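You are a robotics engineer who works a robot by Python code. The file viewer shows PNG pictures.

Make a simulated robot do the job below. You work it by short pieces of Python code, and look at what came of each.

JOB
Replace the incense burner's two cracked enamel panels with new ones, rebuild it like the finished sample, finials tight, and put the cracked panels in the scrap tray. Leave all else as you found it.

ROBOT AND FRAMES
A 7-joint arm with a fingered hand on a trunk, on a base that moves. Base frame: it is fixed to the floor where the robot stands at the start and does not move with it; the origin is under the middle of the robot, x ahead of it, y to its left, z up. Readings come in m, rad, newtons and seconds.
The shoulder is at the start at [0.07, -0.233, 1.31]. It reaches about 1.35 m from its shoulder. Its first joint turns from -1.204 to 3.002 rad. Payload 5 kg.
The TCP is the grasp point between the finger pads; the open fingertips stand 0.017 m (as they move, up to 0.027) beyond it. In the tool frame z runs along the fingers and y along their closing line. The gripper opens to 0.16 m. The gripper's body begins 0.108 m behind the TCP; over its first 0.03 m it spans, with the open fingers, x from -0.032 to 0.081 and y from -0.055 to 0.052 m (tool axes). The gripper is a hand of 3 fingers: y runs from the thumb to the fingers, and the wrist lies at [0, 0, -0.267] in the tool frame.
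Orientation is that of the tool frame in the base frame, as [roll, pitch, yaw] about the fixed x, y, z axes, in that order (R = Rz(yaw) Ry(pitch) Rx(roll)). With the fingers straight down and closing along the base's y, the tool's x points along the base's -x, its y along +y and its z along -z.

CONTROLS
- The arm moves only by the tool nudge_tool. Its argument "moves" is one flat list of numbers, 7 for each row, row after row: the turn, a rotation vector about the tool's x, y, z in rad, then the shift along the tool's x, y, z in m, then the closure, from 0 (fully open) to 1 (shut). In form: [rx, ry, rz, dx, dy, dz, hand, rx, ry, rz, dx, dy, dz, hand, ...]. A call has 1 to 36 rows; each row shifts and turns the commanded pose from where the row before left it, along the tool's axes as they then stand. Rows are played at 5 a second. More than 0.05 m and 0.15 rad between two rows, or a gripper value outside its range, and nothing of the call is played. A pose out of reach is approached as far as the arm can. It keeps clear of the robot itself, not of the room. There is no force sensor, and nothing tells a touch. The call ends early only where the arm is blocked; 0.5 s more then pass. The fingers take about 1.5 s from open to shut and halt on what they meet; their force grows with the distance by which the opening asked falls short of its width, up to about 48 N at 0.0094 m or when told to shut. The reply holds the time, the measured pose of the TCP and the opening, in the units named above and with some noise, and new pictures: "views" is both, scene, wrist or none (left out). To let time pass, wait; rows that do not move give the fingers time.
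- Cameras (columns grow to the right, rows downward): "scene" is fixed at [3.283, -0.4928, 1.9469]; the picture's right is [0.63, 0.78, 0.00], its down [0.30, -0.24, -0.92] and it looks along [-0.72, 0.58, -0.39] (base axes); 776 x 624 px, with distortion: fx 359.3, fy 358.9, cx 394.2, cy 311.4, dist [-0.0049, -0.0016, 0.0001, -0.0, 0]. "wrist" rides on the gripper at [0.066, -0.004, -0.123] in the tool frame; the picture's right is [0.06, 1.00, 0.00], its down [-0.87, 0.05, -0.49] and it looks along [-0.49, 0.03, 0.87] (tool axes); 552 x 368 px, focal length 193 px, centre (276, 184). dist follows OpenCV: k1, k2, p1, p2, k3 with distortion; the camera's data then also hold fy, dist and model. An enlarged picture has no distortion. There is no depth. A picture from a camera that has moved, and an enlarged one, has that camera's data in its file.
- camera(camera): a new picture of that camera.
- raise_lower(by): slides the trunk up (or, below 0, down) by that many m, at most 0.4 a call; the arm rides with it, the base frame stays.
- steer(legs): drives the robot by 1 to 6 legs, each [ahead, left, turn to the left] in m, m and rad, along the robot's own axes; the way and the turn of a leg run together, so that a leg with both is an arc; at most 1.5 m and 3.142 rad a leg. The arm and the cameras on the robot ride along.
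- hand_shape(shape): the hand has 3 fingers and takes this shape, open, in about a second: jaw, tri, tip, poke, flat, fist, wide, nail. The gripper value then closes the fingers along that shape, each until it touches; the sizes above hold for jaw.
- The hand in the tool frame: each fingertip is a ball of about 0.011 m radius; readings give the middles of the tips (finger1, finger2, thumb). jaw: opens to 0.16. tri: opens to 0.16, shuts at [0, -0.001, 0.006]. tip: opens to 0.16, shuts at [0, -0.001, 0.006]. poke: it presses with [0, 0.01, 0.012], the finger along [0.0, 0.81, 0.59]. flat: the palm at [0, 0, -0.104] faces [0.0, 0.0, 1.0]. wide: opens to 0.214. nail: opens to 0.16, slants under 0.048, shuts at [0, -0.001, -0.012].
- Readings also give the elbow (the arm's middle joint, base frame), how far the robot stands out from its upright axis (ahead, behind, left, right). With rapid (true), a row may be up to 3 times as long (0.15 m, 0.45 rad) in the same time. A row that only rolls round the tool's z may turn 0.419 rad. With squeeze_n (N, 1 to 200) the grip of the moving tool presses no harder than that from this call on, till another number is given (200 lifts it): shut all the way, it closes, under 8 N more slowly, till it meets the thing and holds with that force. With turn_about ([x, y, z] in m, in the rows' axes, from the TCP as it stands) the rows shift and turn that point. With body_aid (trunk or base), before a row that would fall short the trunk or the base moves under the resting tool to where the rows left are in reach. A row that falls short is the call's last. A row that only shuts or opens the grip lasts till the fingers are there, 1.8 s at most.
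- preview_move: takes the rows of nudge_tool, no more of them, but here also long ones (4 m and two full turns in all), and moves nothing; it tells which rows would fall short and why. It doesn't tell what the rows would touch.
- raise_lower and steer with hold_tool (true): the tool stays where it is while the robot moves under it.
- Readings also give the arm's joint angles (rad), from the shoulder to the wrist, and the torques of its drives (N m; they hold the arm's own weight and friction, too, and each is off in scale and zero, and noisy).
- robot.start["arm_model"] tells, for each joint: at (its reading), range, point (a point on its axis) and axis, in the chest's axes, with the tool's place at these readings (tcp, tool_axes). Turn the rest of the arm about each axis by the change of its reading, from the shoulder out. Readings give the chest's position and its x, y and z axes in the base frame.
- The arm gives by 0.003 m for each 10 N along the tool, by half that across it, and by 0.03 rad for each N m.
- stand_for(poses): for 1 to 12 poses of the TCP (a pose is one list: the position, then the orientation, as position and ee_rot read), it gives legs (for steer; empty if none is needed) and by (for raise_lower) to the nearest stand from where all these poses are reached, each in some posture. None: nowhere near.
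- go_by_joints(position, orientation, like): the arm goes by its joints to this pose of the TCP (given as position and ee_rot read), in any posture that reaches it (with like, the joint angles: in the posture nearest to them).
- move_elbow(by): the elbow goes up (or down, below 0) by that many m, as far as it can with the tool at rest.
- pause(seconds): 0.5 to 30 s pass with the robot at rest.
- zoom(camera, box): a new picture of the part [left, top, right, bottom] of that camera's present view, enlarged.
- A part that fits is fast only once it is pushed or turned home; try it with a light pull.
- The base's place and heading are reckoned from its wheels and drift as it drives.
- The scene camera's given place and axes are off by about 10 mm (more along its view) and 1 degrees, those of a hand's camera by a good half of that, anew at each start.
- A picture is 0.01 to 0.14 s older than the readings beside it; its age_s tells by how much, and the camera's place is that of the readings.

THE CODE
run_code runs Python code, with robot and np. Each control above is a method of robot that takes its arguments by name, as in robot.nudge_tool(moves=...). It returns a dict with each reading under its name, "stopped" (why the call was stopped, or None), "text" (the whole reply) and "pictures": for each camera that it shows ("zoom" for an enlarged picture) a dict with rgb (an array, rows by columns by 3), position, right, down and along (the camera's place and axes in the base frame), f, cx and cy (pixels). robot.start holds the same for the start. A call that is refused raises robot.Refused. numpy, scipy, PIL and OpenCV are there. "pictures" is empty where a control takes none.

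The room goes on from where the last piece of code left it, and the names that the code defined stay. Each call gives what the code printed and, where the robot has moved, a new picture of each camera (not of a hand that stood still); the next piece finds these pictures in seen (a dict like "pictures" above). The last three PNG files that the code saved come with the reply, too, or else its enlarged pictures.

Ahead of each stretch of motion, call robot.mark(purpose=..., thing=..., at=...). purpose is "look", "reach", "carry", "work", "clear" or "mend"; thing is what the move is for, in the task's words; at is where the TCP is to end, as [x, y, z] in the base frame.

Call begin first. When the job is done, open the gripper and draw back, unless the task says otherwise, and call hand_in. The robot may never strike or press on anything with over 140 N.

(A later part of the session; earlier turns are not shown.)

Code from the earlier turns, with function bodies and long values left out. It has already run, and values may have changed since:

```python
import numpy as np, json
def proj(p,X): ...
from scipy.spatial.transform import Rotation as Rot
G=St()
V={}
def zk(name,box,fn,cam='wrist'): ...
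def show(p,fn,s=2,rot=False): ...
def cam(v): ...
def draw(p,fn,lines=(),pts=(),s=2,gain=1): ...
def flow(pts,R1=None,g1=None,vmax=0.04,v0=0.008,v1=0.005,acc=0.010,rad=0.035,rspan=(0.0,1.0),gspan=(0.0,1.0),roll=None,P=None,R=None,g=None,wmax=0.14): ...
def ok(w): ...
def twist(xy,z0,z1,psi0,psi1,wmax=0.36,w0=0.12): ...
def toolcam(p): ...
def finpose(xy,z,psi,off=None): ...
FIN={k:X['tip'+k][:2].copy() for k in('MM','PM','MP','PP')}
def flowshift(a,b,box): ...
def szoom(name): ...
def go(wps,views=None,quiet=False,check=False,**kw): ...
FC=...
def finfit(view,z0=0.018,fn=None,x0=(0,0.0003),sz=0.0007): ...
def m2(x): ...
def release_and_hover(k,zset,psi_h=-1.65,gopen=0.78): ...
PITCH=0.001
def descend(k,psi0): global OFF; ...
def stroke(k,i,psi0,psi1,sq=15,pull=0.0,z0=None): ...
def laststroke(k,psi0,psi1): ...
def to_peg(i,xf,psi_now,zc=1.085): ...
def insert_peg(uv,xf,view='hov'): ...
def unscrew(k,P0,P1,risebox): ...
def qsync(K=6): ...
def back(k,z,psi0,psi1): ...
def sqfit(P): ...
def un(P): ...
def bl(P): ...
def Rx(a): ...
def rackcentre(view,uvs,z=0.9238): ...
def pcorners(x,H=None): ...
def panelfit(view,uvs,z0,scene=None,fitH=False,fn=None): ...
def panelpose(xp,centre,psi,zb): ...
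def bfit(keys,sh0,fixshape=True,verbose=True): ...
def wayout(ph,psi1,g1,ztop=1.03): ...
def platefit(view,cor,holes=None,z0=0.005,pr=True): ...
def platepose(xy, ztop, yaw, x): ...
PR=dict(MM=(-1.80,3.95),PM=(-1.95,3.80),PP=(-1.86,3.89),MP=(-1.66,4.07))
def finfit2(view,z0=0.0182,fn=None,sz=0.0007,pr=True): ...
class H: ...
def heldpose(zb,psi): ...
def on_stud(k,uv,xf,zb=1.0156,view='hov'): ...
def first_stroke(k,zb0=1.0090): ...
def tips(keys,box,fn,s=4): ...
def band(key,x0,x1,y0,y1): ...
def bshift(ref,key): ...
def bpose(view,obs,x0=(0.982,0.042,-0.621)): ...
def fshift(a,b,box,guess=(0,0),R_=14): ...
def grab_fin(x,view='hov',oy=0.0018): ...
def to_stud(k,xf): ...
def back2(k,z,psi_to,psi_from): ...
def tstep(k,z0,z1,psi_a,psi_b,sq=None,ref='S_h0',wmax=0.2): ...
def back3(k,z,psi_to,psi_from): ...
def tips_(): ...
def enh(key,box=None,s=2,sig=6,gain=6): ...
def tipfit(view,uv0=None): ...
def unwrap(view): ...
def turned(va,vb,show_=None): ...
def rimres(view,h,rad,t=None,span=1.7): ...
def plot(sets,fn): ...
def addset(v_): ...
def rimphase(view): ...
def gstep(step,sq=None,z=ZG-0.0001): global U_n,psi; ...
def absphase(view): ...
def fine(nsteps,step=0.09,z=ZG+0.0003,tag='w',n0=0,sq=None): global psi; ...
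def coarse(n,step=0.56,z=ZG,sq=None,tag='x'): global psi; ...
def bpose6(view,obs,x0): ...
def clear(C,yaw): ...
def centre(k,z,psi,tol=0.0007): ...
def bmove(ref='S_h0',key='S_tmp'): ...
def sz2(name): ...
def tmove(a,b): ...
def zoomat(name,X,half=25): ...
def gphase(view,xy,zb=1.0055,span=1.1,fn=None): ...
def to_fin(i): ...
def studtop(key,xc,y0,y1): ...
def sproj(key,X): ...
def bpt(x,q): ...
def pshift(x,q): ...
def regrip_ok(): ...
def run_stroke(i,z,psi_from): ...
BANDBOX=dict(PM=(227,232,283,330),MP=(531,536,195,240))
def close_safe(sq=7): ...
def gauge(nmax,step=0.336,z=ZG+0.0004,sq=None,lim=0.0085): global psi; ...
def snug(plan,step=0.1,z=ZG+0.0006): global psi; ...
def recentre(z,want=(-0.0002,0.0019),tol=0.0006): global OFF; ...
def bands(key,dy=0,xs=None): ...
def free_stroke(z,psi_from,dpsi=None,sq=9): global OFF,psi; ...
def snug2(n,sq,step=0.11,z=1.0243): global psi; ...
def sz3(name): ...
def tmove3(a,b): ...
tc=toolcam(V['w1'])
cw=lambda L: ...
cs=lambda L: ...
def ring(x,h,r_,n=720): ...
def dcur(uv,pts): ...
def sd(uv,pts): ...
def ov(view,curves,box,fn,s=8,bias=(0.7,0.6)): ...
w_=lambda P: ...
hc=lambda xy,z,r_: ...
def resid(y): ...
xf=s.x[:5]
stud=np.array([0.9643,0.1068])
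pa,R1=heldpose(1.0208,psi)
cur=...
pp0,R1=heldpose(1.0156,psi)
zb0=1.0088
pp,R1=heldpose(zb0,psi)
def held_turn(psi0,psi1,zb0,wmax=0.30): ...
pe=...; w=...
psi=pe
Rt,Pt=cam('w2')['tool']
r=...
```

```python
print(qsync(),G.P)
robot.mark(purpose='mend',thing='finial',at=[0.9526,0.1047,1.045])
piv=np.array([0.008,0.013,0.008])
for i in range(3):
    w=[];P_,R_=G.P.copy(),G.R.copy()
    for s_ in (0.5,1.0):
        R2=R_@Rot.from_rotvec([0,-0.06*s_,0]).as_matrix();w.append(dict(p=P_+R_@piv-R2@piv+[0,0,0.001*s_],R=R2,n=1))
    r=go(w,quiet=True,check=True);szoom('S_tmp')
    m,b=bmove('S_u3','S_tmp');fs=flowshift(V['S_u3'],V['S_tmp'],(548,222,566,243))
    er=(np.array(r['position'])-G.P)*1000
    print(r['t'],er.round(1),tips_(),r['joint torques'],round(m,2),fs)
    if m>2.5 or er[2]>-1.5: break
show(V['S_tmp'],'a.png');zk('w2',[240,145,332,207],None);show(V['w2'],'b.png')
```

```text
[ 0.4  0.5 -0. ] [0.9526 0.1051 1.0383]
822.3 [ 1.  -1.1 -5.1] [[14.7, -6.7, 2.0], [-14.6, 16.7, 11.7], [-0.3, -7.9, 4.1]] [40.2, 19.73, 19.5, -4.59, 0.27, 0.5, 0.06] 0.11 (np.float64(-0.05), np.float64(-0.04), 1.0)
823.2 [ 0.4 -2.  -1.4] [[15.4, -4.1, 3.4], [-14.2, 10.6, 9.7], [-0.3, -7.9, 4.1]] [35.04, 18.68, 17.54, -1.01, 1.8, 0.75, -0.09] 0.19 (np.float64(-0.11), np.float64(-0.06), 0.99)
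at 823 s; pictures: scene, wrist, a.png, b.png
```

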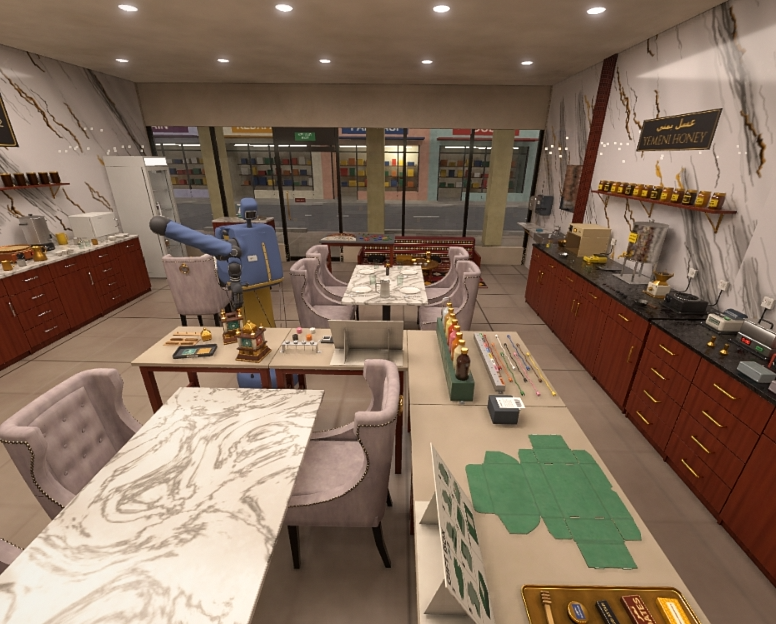

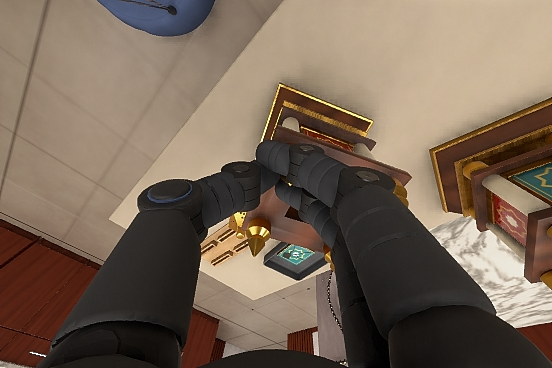

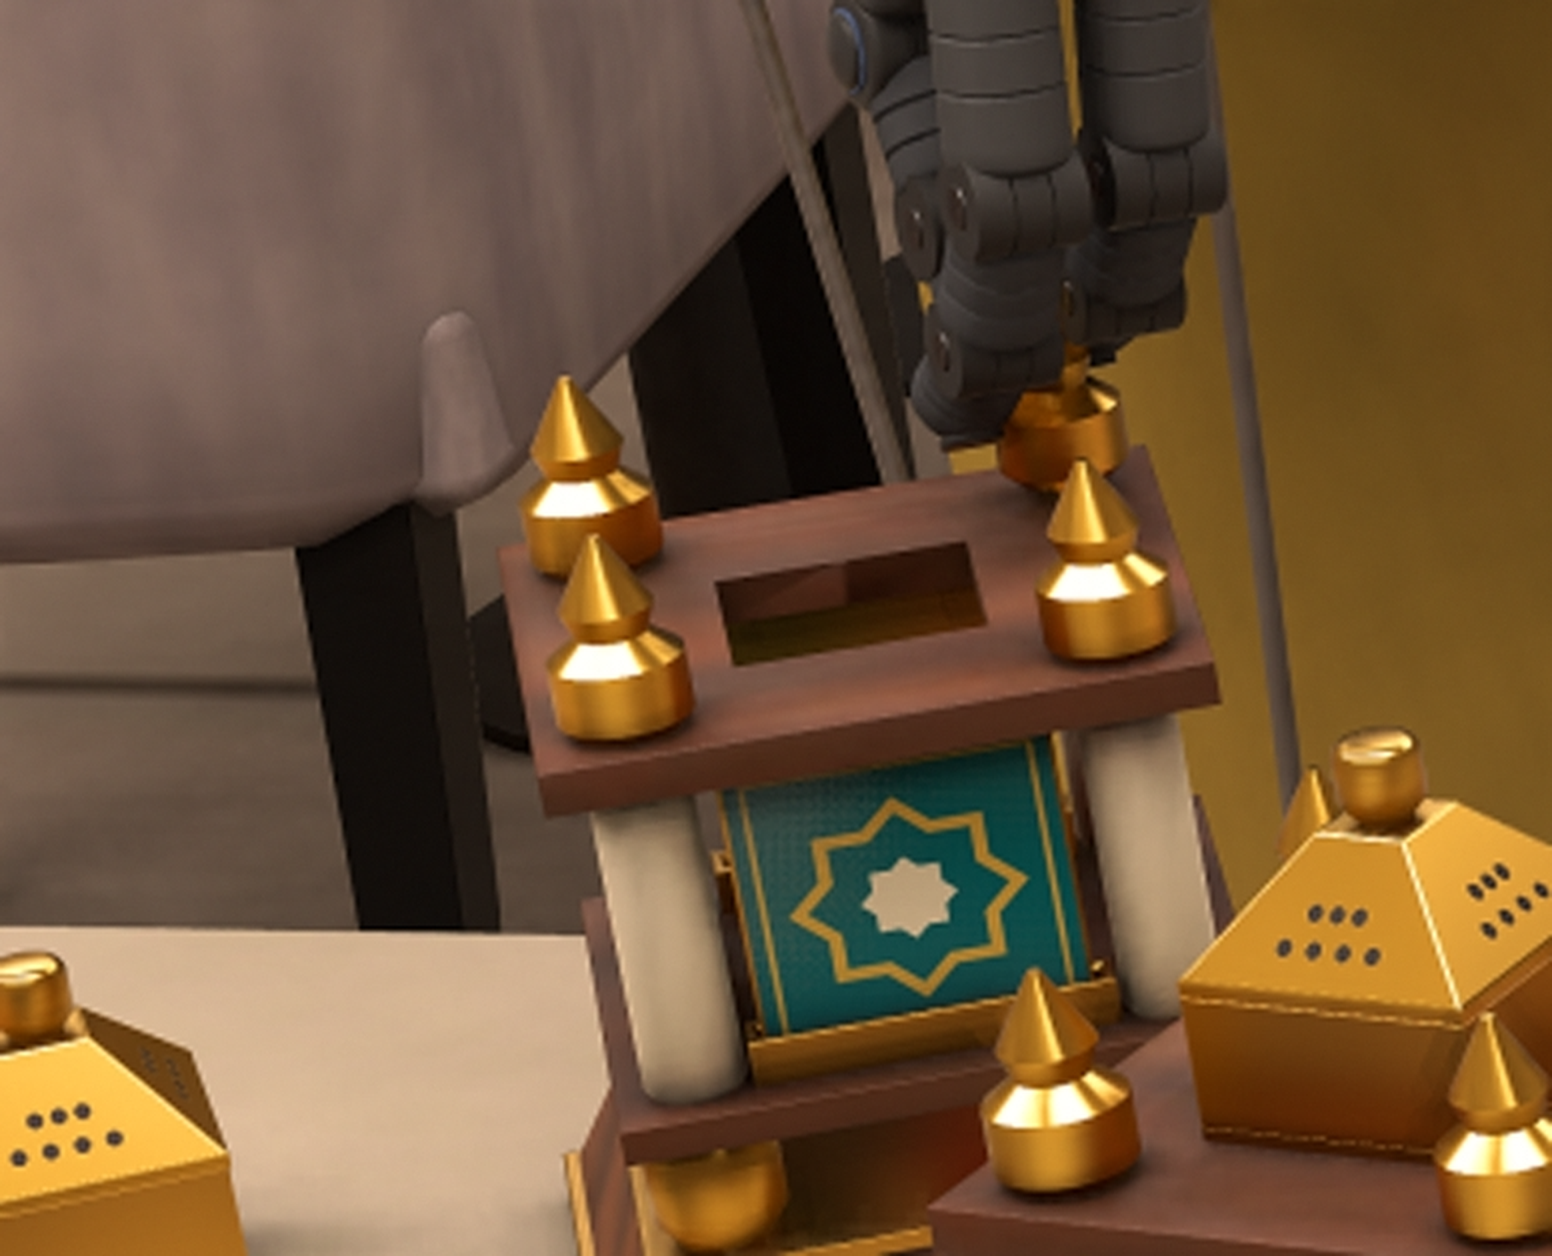

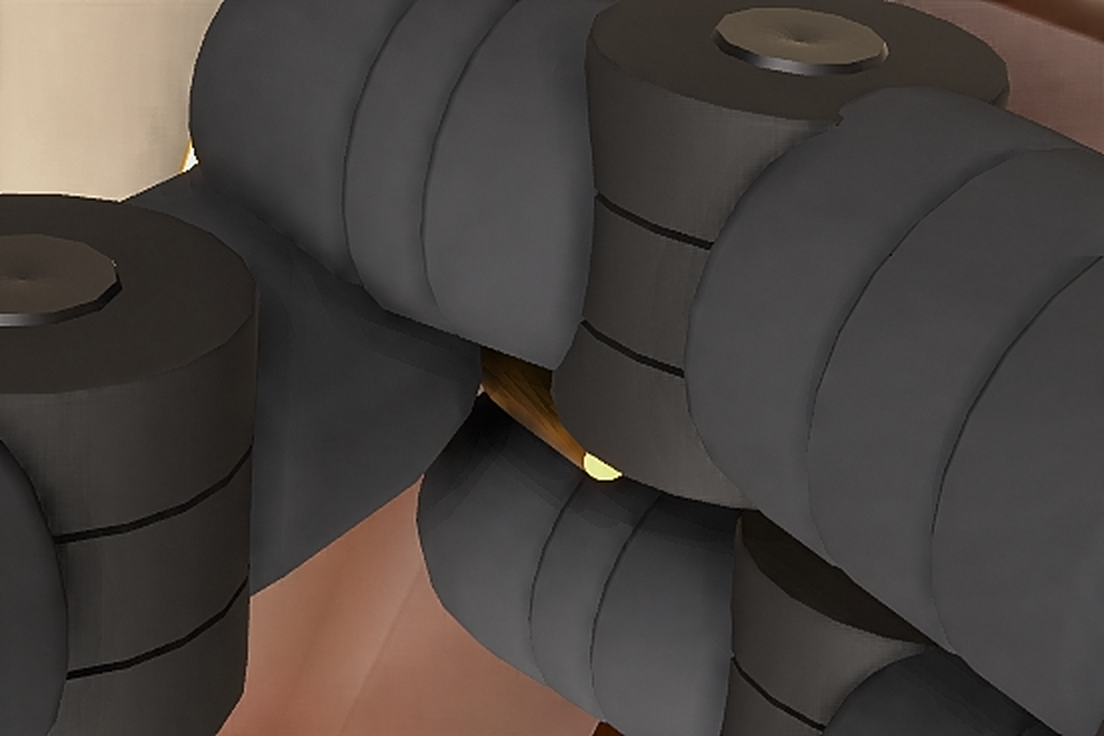

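```python
qsync()
robot.mark(purpose='mend',thing='finial',at=[0.9526,0.1047,1.065])
for i in range(3):
    dz=0.006
    r=go([dict(p=G.P+[0,0,dz/2],n=1),dict(p=G.P+[0,0,dz],n=1)],quiet=True);szoom('S_tmp')
    m,b=bmove('S_u3','S_tmp');fs=flowshift(V['S_u3'],V['S_tmp'],(548,222,566,243));er=(np.array(r['position'])-G.P)*1000
    print(r['t'],G.P.round(4),er.round(1),tips_(),r['joint torques'],round(m,2),fs)
    if m>2.5 or er[2]<-4: break
show(V['S_tmp'],'a.png')
```

```text
824.1 [0.9523 0.1056 1.0471] [0.1 0.1 0.5] [[15.1, -0.5, 3.8], [-15.1, 4.5, 5.9], [-0.3, -7.9, 4.1]] [34.72, 18.54, 13.74, -4.22, 0.33, -0.49, 0.1] 0.23 (np.float64(-0.11), np.float64(-0.02), 0.98)
825.5 [0.9523 0.1056 1.0531] [ 1.5  0.5 -1.7] [[14.5, 2.1, 4.3], [-15.3, 5.0, 6.3], [0.0, -6.4, 4.0]] [33.39, 17.84, 13.2, -4.8, -0.54, -0.14, 0.21] 0.22 (np.float64(-0.19), np.float64(-0.02), 0.98)
826.4 [0.9523 0.1056 1.0591] [ 0.9 -1.2  1.3] [[14.6, 2.2, 5.0], [-15.3, 5.0, 6.3], [0.0, -6.4, 4.0]] [33.1, 19.49, 14.68, -4.77, -0.53, 0.12, 0.14] 0.24 (np.float64(-0.21), np.float64(-0.02), 0.98)
at 827 s; pictures: scene, wrist, a.png
```

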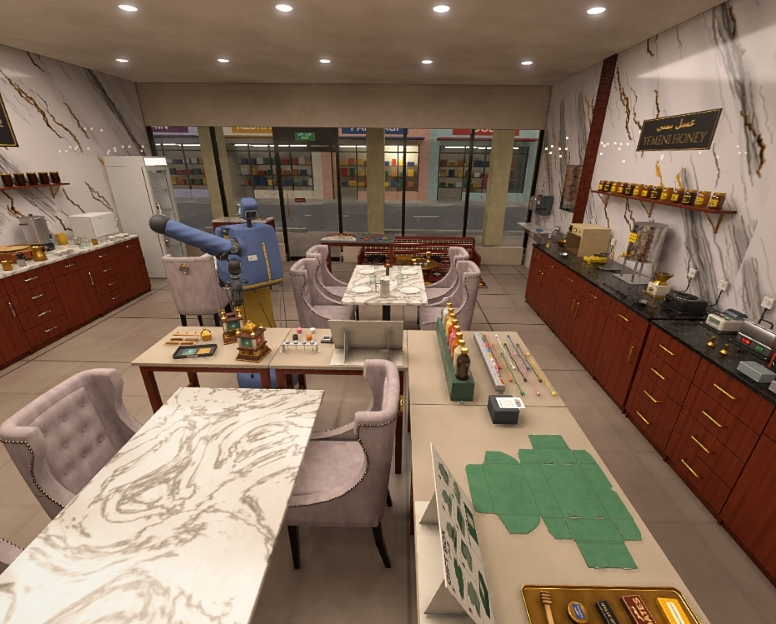

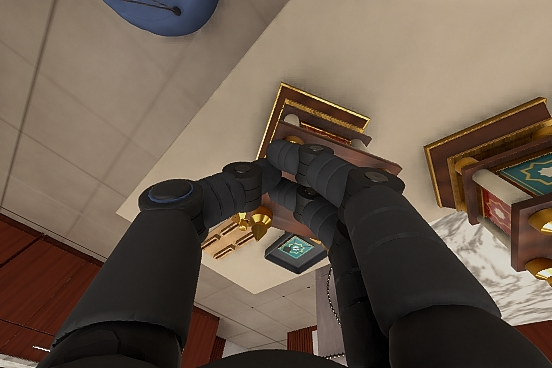

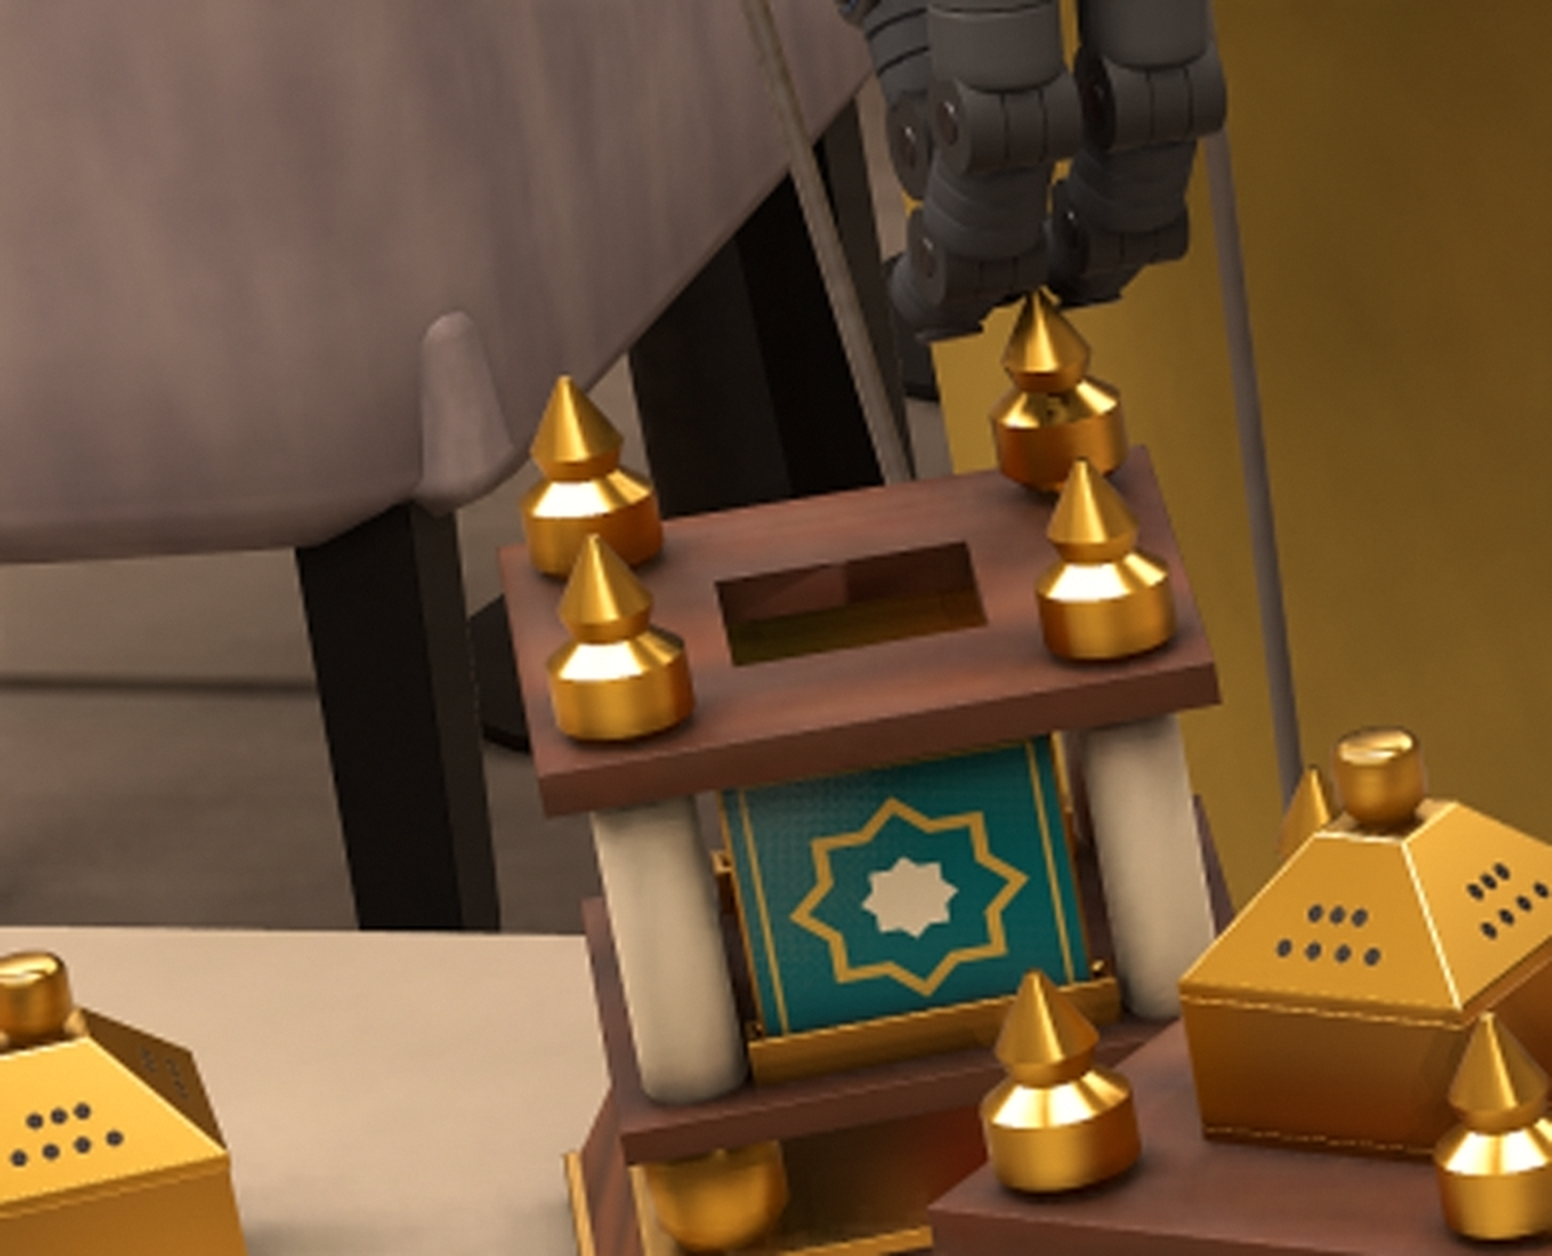

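```python
k='MP';FIN[k]=np.array([0.9636,0.1069]);OFF=np.array([-0.0002,0.0017,0]);P0,P1=PR[k]
qsync();z=1.0281
robot.mark(purpose='reach',thing='finial',at=list(finpose(FIN[k],z,P1)[0]))
w=twist(FIN[k],1.059,z,-1.5,P1,wmax=0.40,w0=0.12)
p0,R0=finpose(FIN[k],1.059,-1.5);dp=G.P-p0;rv=Rot.from_matrix(G.R@R0.T).as_rotvec();n=len(w)
for i,a in enumerate(w):
    s_=max(0,1-(i+1)/6);a['p']=a['p']+dp*s_;a['R']=Rot.from_rotvec(rv*s_).as_matrix()@a['R'];a['g']=0.76
    u_=np.clip((i+1-4)/(n-4),0,1);a['p'][2]=1.060+(z-1.060)*(0.5-0.5*np.cos(np.pi*u_))
r=go(w+[dict(n=1)],rapid=True,check=True);psi=P1;print(tips_())
t=regrip_ok();szoom('S_q0');show(V['S_q0'],'a.png');show(V['c0'],'b.png');print(bmove('S_u3','S_q0'))
```

```text
t 831.6 pos [0.9621 0.1088 1.0279] err mm [-0.3  0.7 -0.2] rot err [ 0.002  0.001 -0.003] w 0.0388 q [-0.634, 2.363, 0.452, 2.211, -0.932, 0.291, -2.848]
[[14.9, 29.4, 6.1], [-14.6, 30.3, 6.5], [0.3, -30.9, 4.4]]
  tip in tool [-0.3  2.3]
(np.float64(0.22803508501982758), [(0.07, -0.1), (0.09, -0.04), (0.06, -0.22)])
at 832 s; pictures: scene, wrist, a.png, b.png
```

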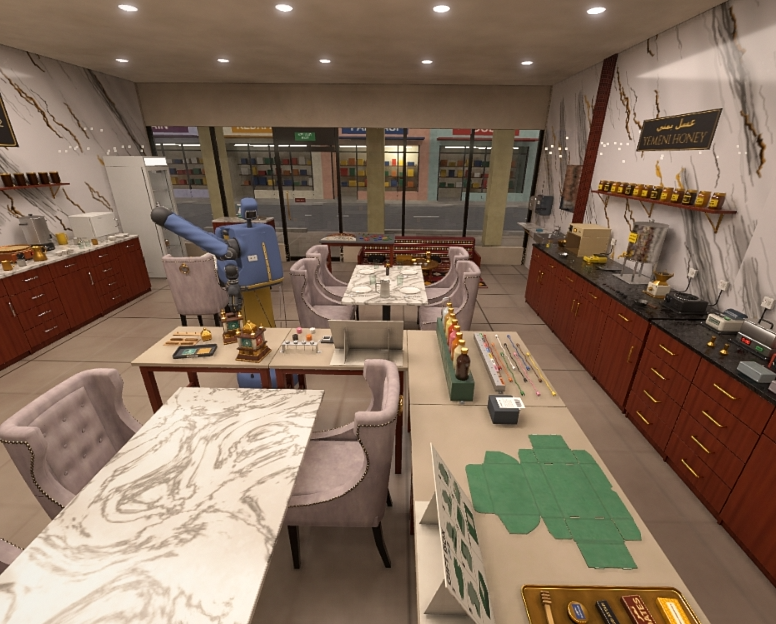

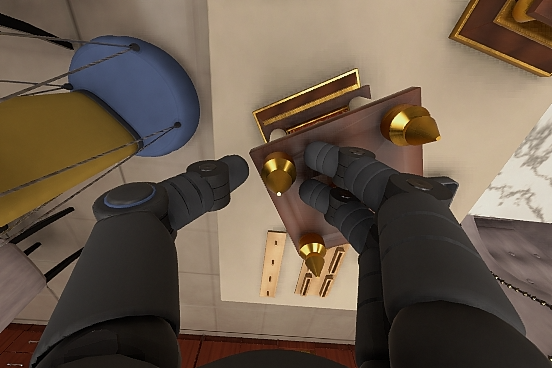

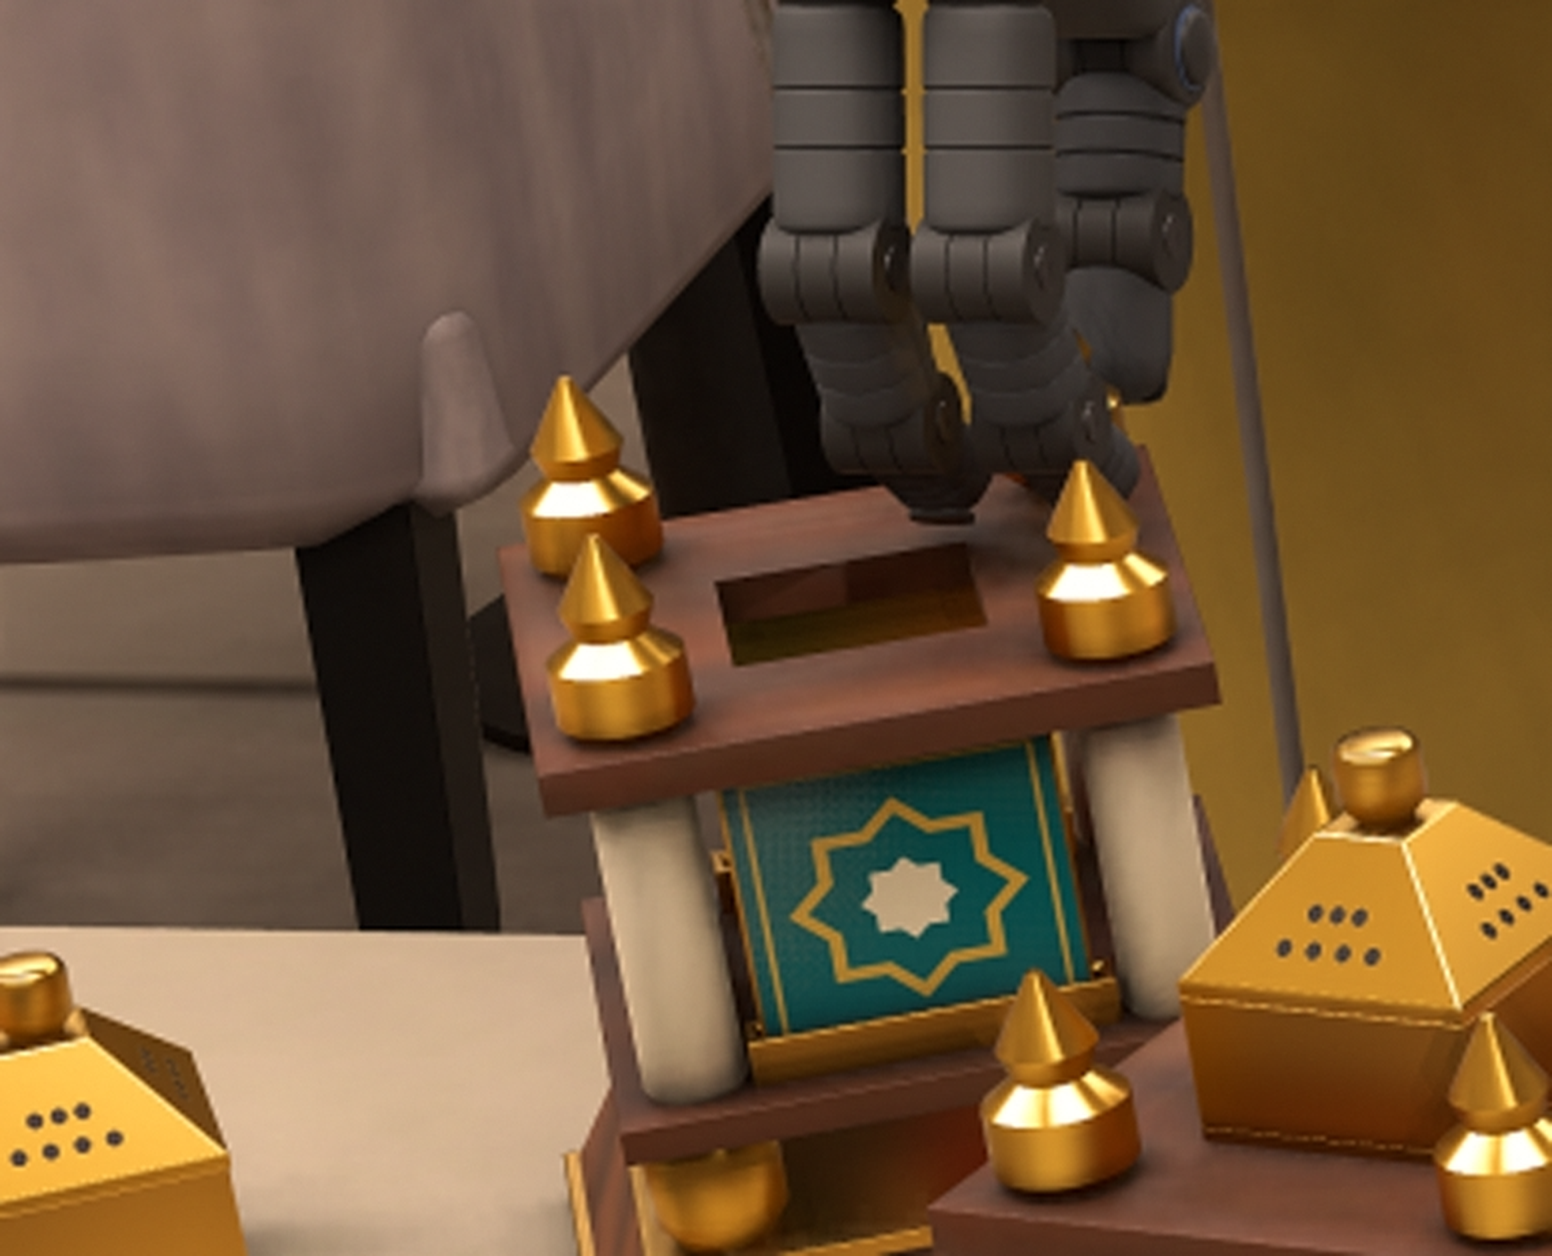

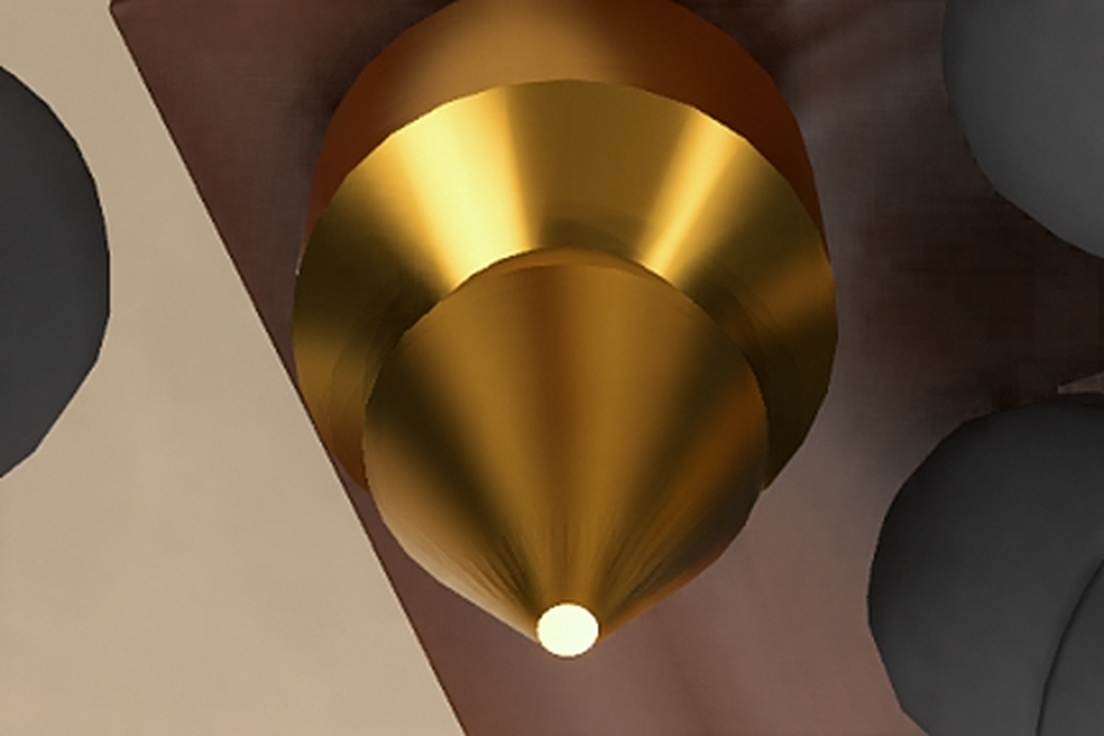

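```python
GC=0.955
def close_lim(g=None,sq=9):
    r=go([dict(g=GC if g is None else g,n=1)],squeeze_n=sq,quiet=True);print('closed',tips_());return r
def turn(z,dpsi,wmax=0.38,**kw):
    global psi
    z1=z-dpsi/(2*np.pi)*PITCH
    r=go(twist(FIN[k],z,z1,psi,psi-dpsi,wmax=wmax),rapid=True,quiet=True,check=True,**kw);psi-=dpsi
    szoom('S_tmp');print('t',r['t'],'err',((np.array(r['position'])-G.P)*1000).round(1),'tq',r['joint torques'],tips_(),'burner %.2f'%bmove('S_q0','S_tmp')[0])
    return z1
robot.mark(purpose='work',thing='finial',at=[*FIN[k],1.027])
close_lim()
f=tips_();assert min(f[0][1],f[1][1])>13
z=turn(z,P1-P0)
zk('tmp',[206,100,356,200],None);x=finfit2('tmp',z0=0.018,sz=0.002,fn='a.png');Rt,Pt=cam('tmp')['tool'];print('base',(Pt+Rt@x[:3]).round(4));show(V['S_tmp'],'b.png')
```

```text
closed [[15.4, 17.0, 6.0], [-15.2, 17.1, 5.7], [-0.2, -19.7, 4.2]]
t 837.2 err [-0.2  0.9 -1.3] tq [34.01, 20.17, 17.17, -5.43, 0.8, -0.88, 0.19] [[15.2, 15.6, 6.2], [-15.2, 17.1, 5.7], [-0.2, -19.7, 4.2]] burner 0.06
finial base in tool mm [-0.86  2.29 18.49] tilt [-0.004 -0.008] resid px 0.16 next [np.float64(0.2), np.float64(0.21), np.float64(0.21), np.float64(0.21)]
base [0.9644 0.1066 1.0078]
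at 837 s; pictures: scene, wrist, a.png, b.png
```

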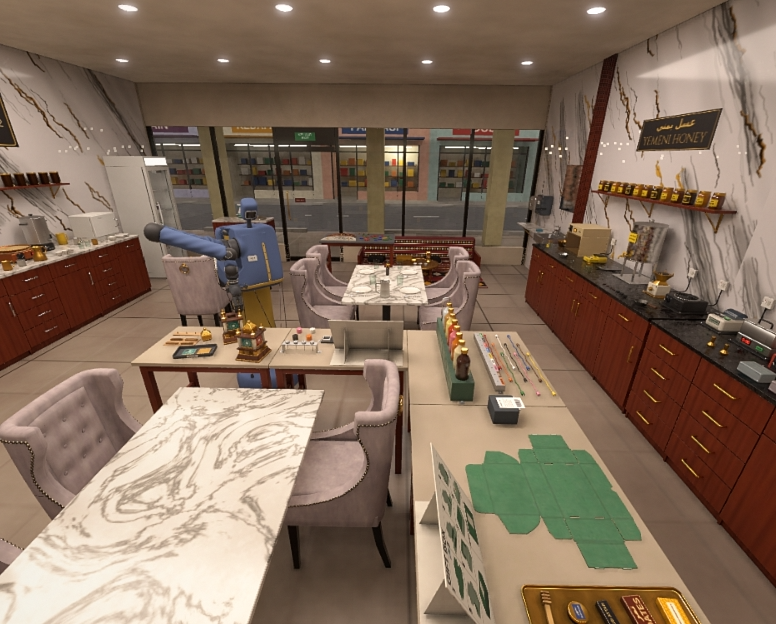

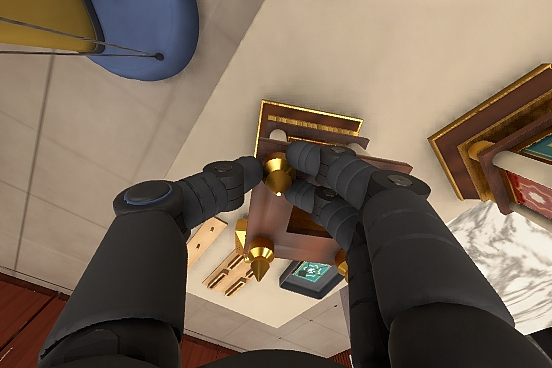

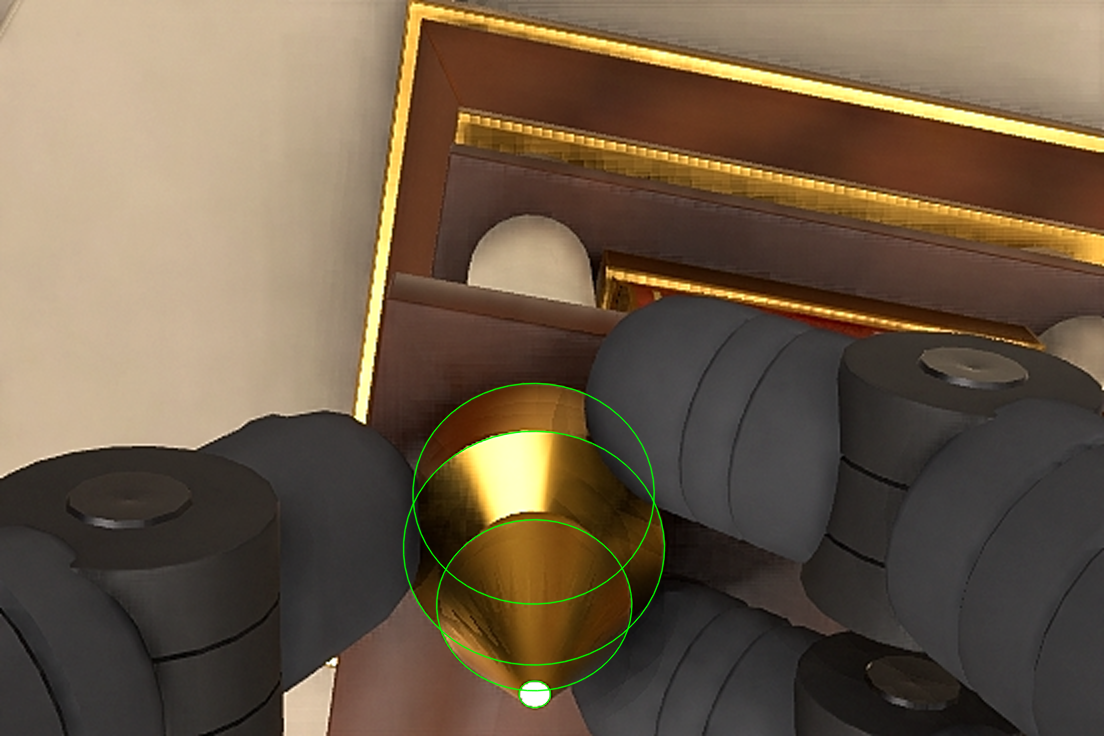

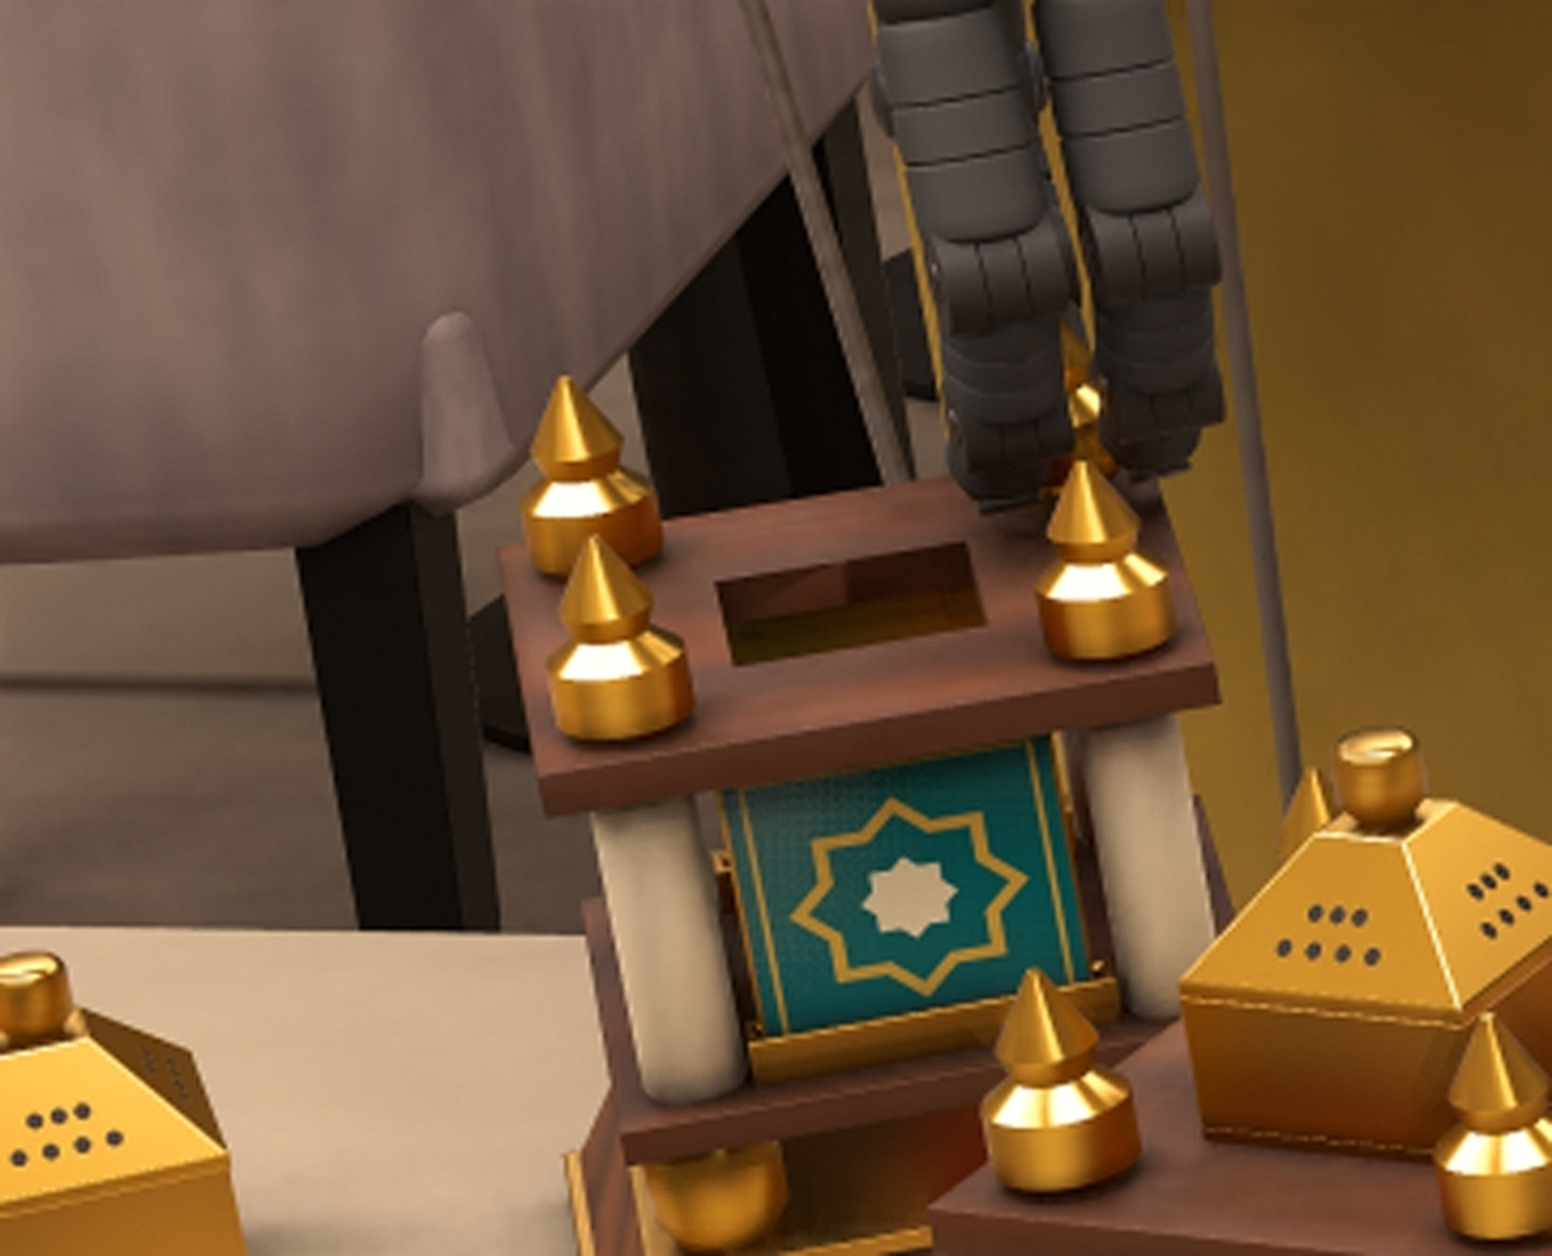

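```python
robot.mark(purpose='work',thing='finial',at=[*FIN[k],1.0247])
FIN[k]=np.array([0.9638,0.1068]);BANDBOX['MP3']=(538,543,180,228);print(band('S_tmp',*BANDBOX['MP3']))
for i in range(3):
    z=max(z,1.0252)
    back2(k,z,P1,psi);psi=P1;t=regrip_ok()
    assert abs(t[0]+0.0002)<0.0014 and abs(t[1]-0.0019)<0.0014,t
    close_lim();f=tips_();assert min(f[0][1],f[1][1])>13
    z=turn(z,P1-P0);print(z,band('S_tmp',*BANDBOX['MP3']))
    f=tips_();assert min(f[0][1],f[1][1])>12 and bmove('S_q0','S_tmp')[0]<1
zk('tmp',[206,100,356,200],None);x=finfit2('tmp',z0=0.018,sz=0.002,fn='a.png');Rt,Pt=cam('tmp')['tool'];print('base',(Pt+Rt@x[:3]).round(4));show(V['S_tmp'],'b.png')
```

```text
[193.23 198.43]
  tip in tool [-0.1  1.5]
closed [[15.8, 17.7, 4.3], [-15.2, 17.5, 5.8], [-0.4, -21.0, 3.7]]
t 847.5 err [-0.4  0.6  0.1] tq [31.8, 18.94, 14.58, -5.39, -0.48, -0.87, -0.07] [[15.4, 16.4, 5.2], [-15.0, 17.0, 6.7], [-0.3, -20.3, 4.7]] burner 0.12
1.026276084352167 [195.24 200.  ]
  tip in tool [-0.6  1.5]
closed [[15.1, 17.7, 5.2], [-14.9, 18.4, 6.2], [0.1, -19.7, 4.1]]
t 857.7 err [-0.2 -1.5  1.1] tq [32.11, 17.63, 13.92, -5.59, -0.62, -1.22, 0.28] [[15.1, 17.7, 5.2], [-15.6, 18.0, 7.2], [0.1, -19.7, 4.1]] burner 0.12
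1.0253641265282505 [197.48 201.78]
  tip in tool [-0.8  1.7]
closed [[14.8, 17.7, 6.1], [-15.2, 18.6, 5.3], [-0.6, -19.3, 4.7]]
t 867.6 err [-1.  -0.3  0.3] tq [31.5, 19.27, 14.7, -5.09, -0.16, -0.79, 0.15] [[15.1, 15.1, 6.9], [-15.0, 18.1, 6.8], [0.0, -20.1, 5.5]] burner 0.10
1.024452168704334 [199.58 203.89]
finial base in tool mm [-1.49  2.51 18.82] tilt [-0.009 -0.007] resid px 0.19 next [np.float64(0.27), np.float64(0.3), np.float64(0.31), np.float64(0.31)]
base [0.9637 0.1059 1.0059]
at 868 s; pictures: scene, wrist, a.png, b.png
```

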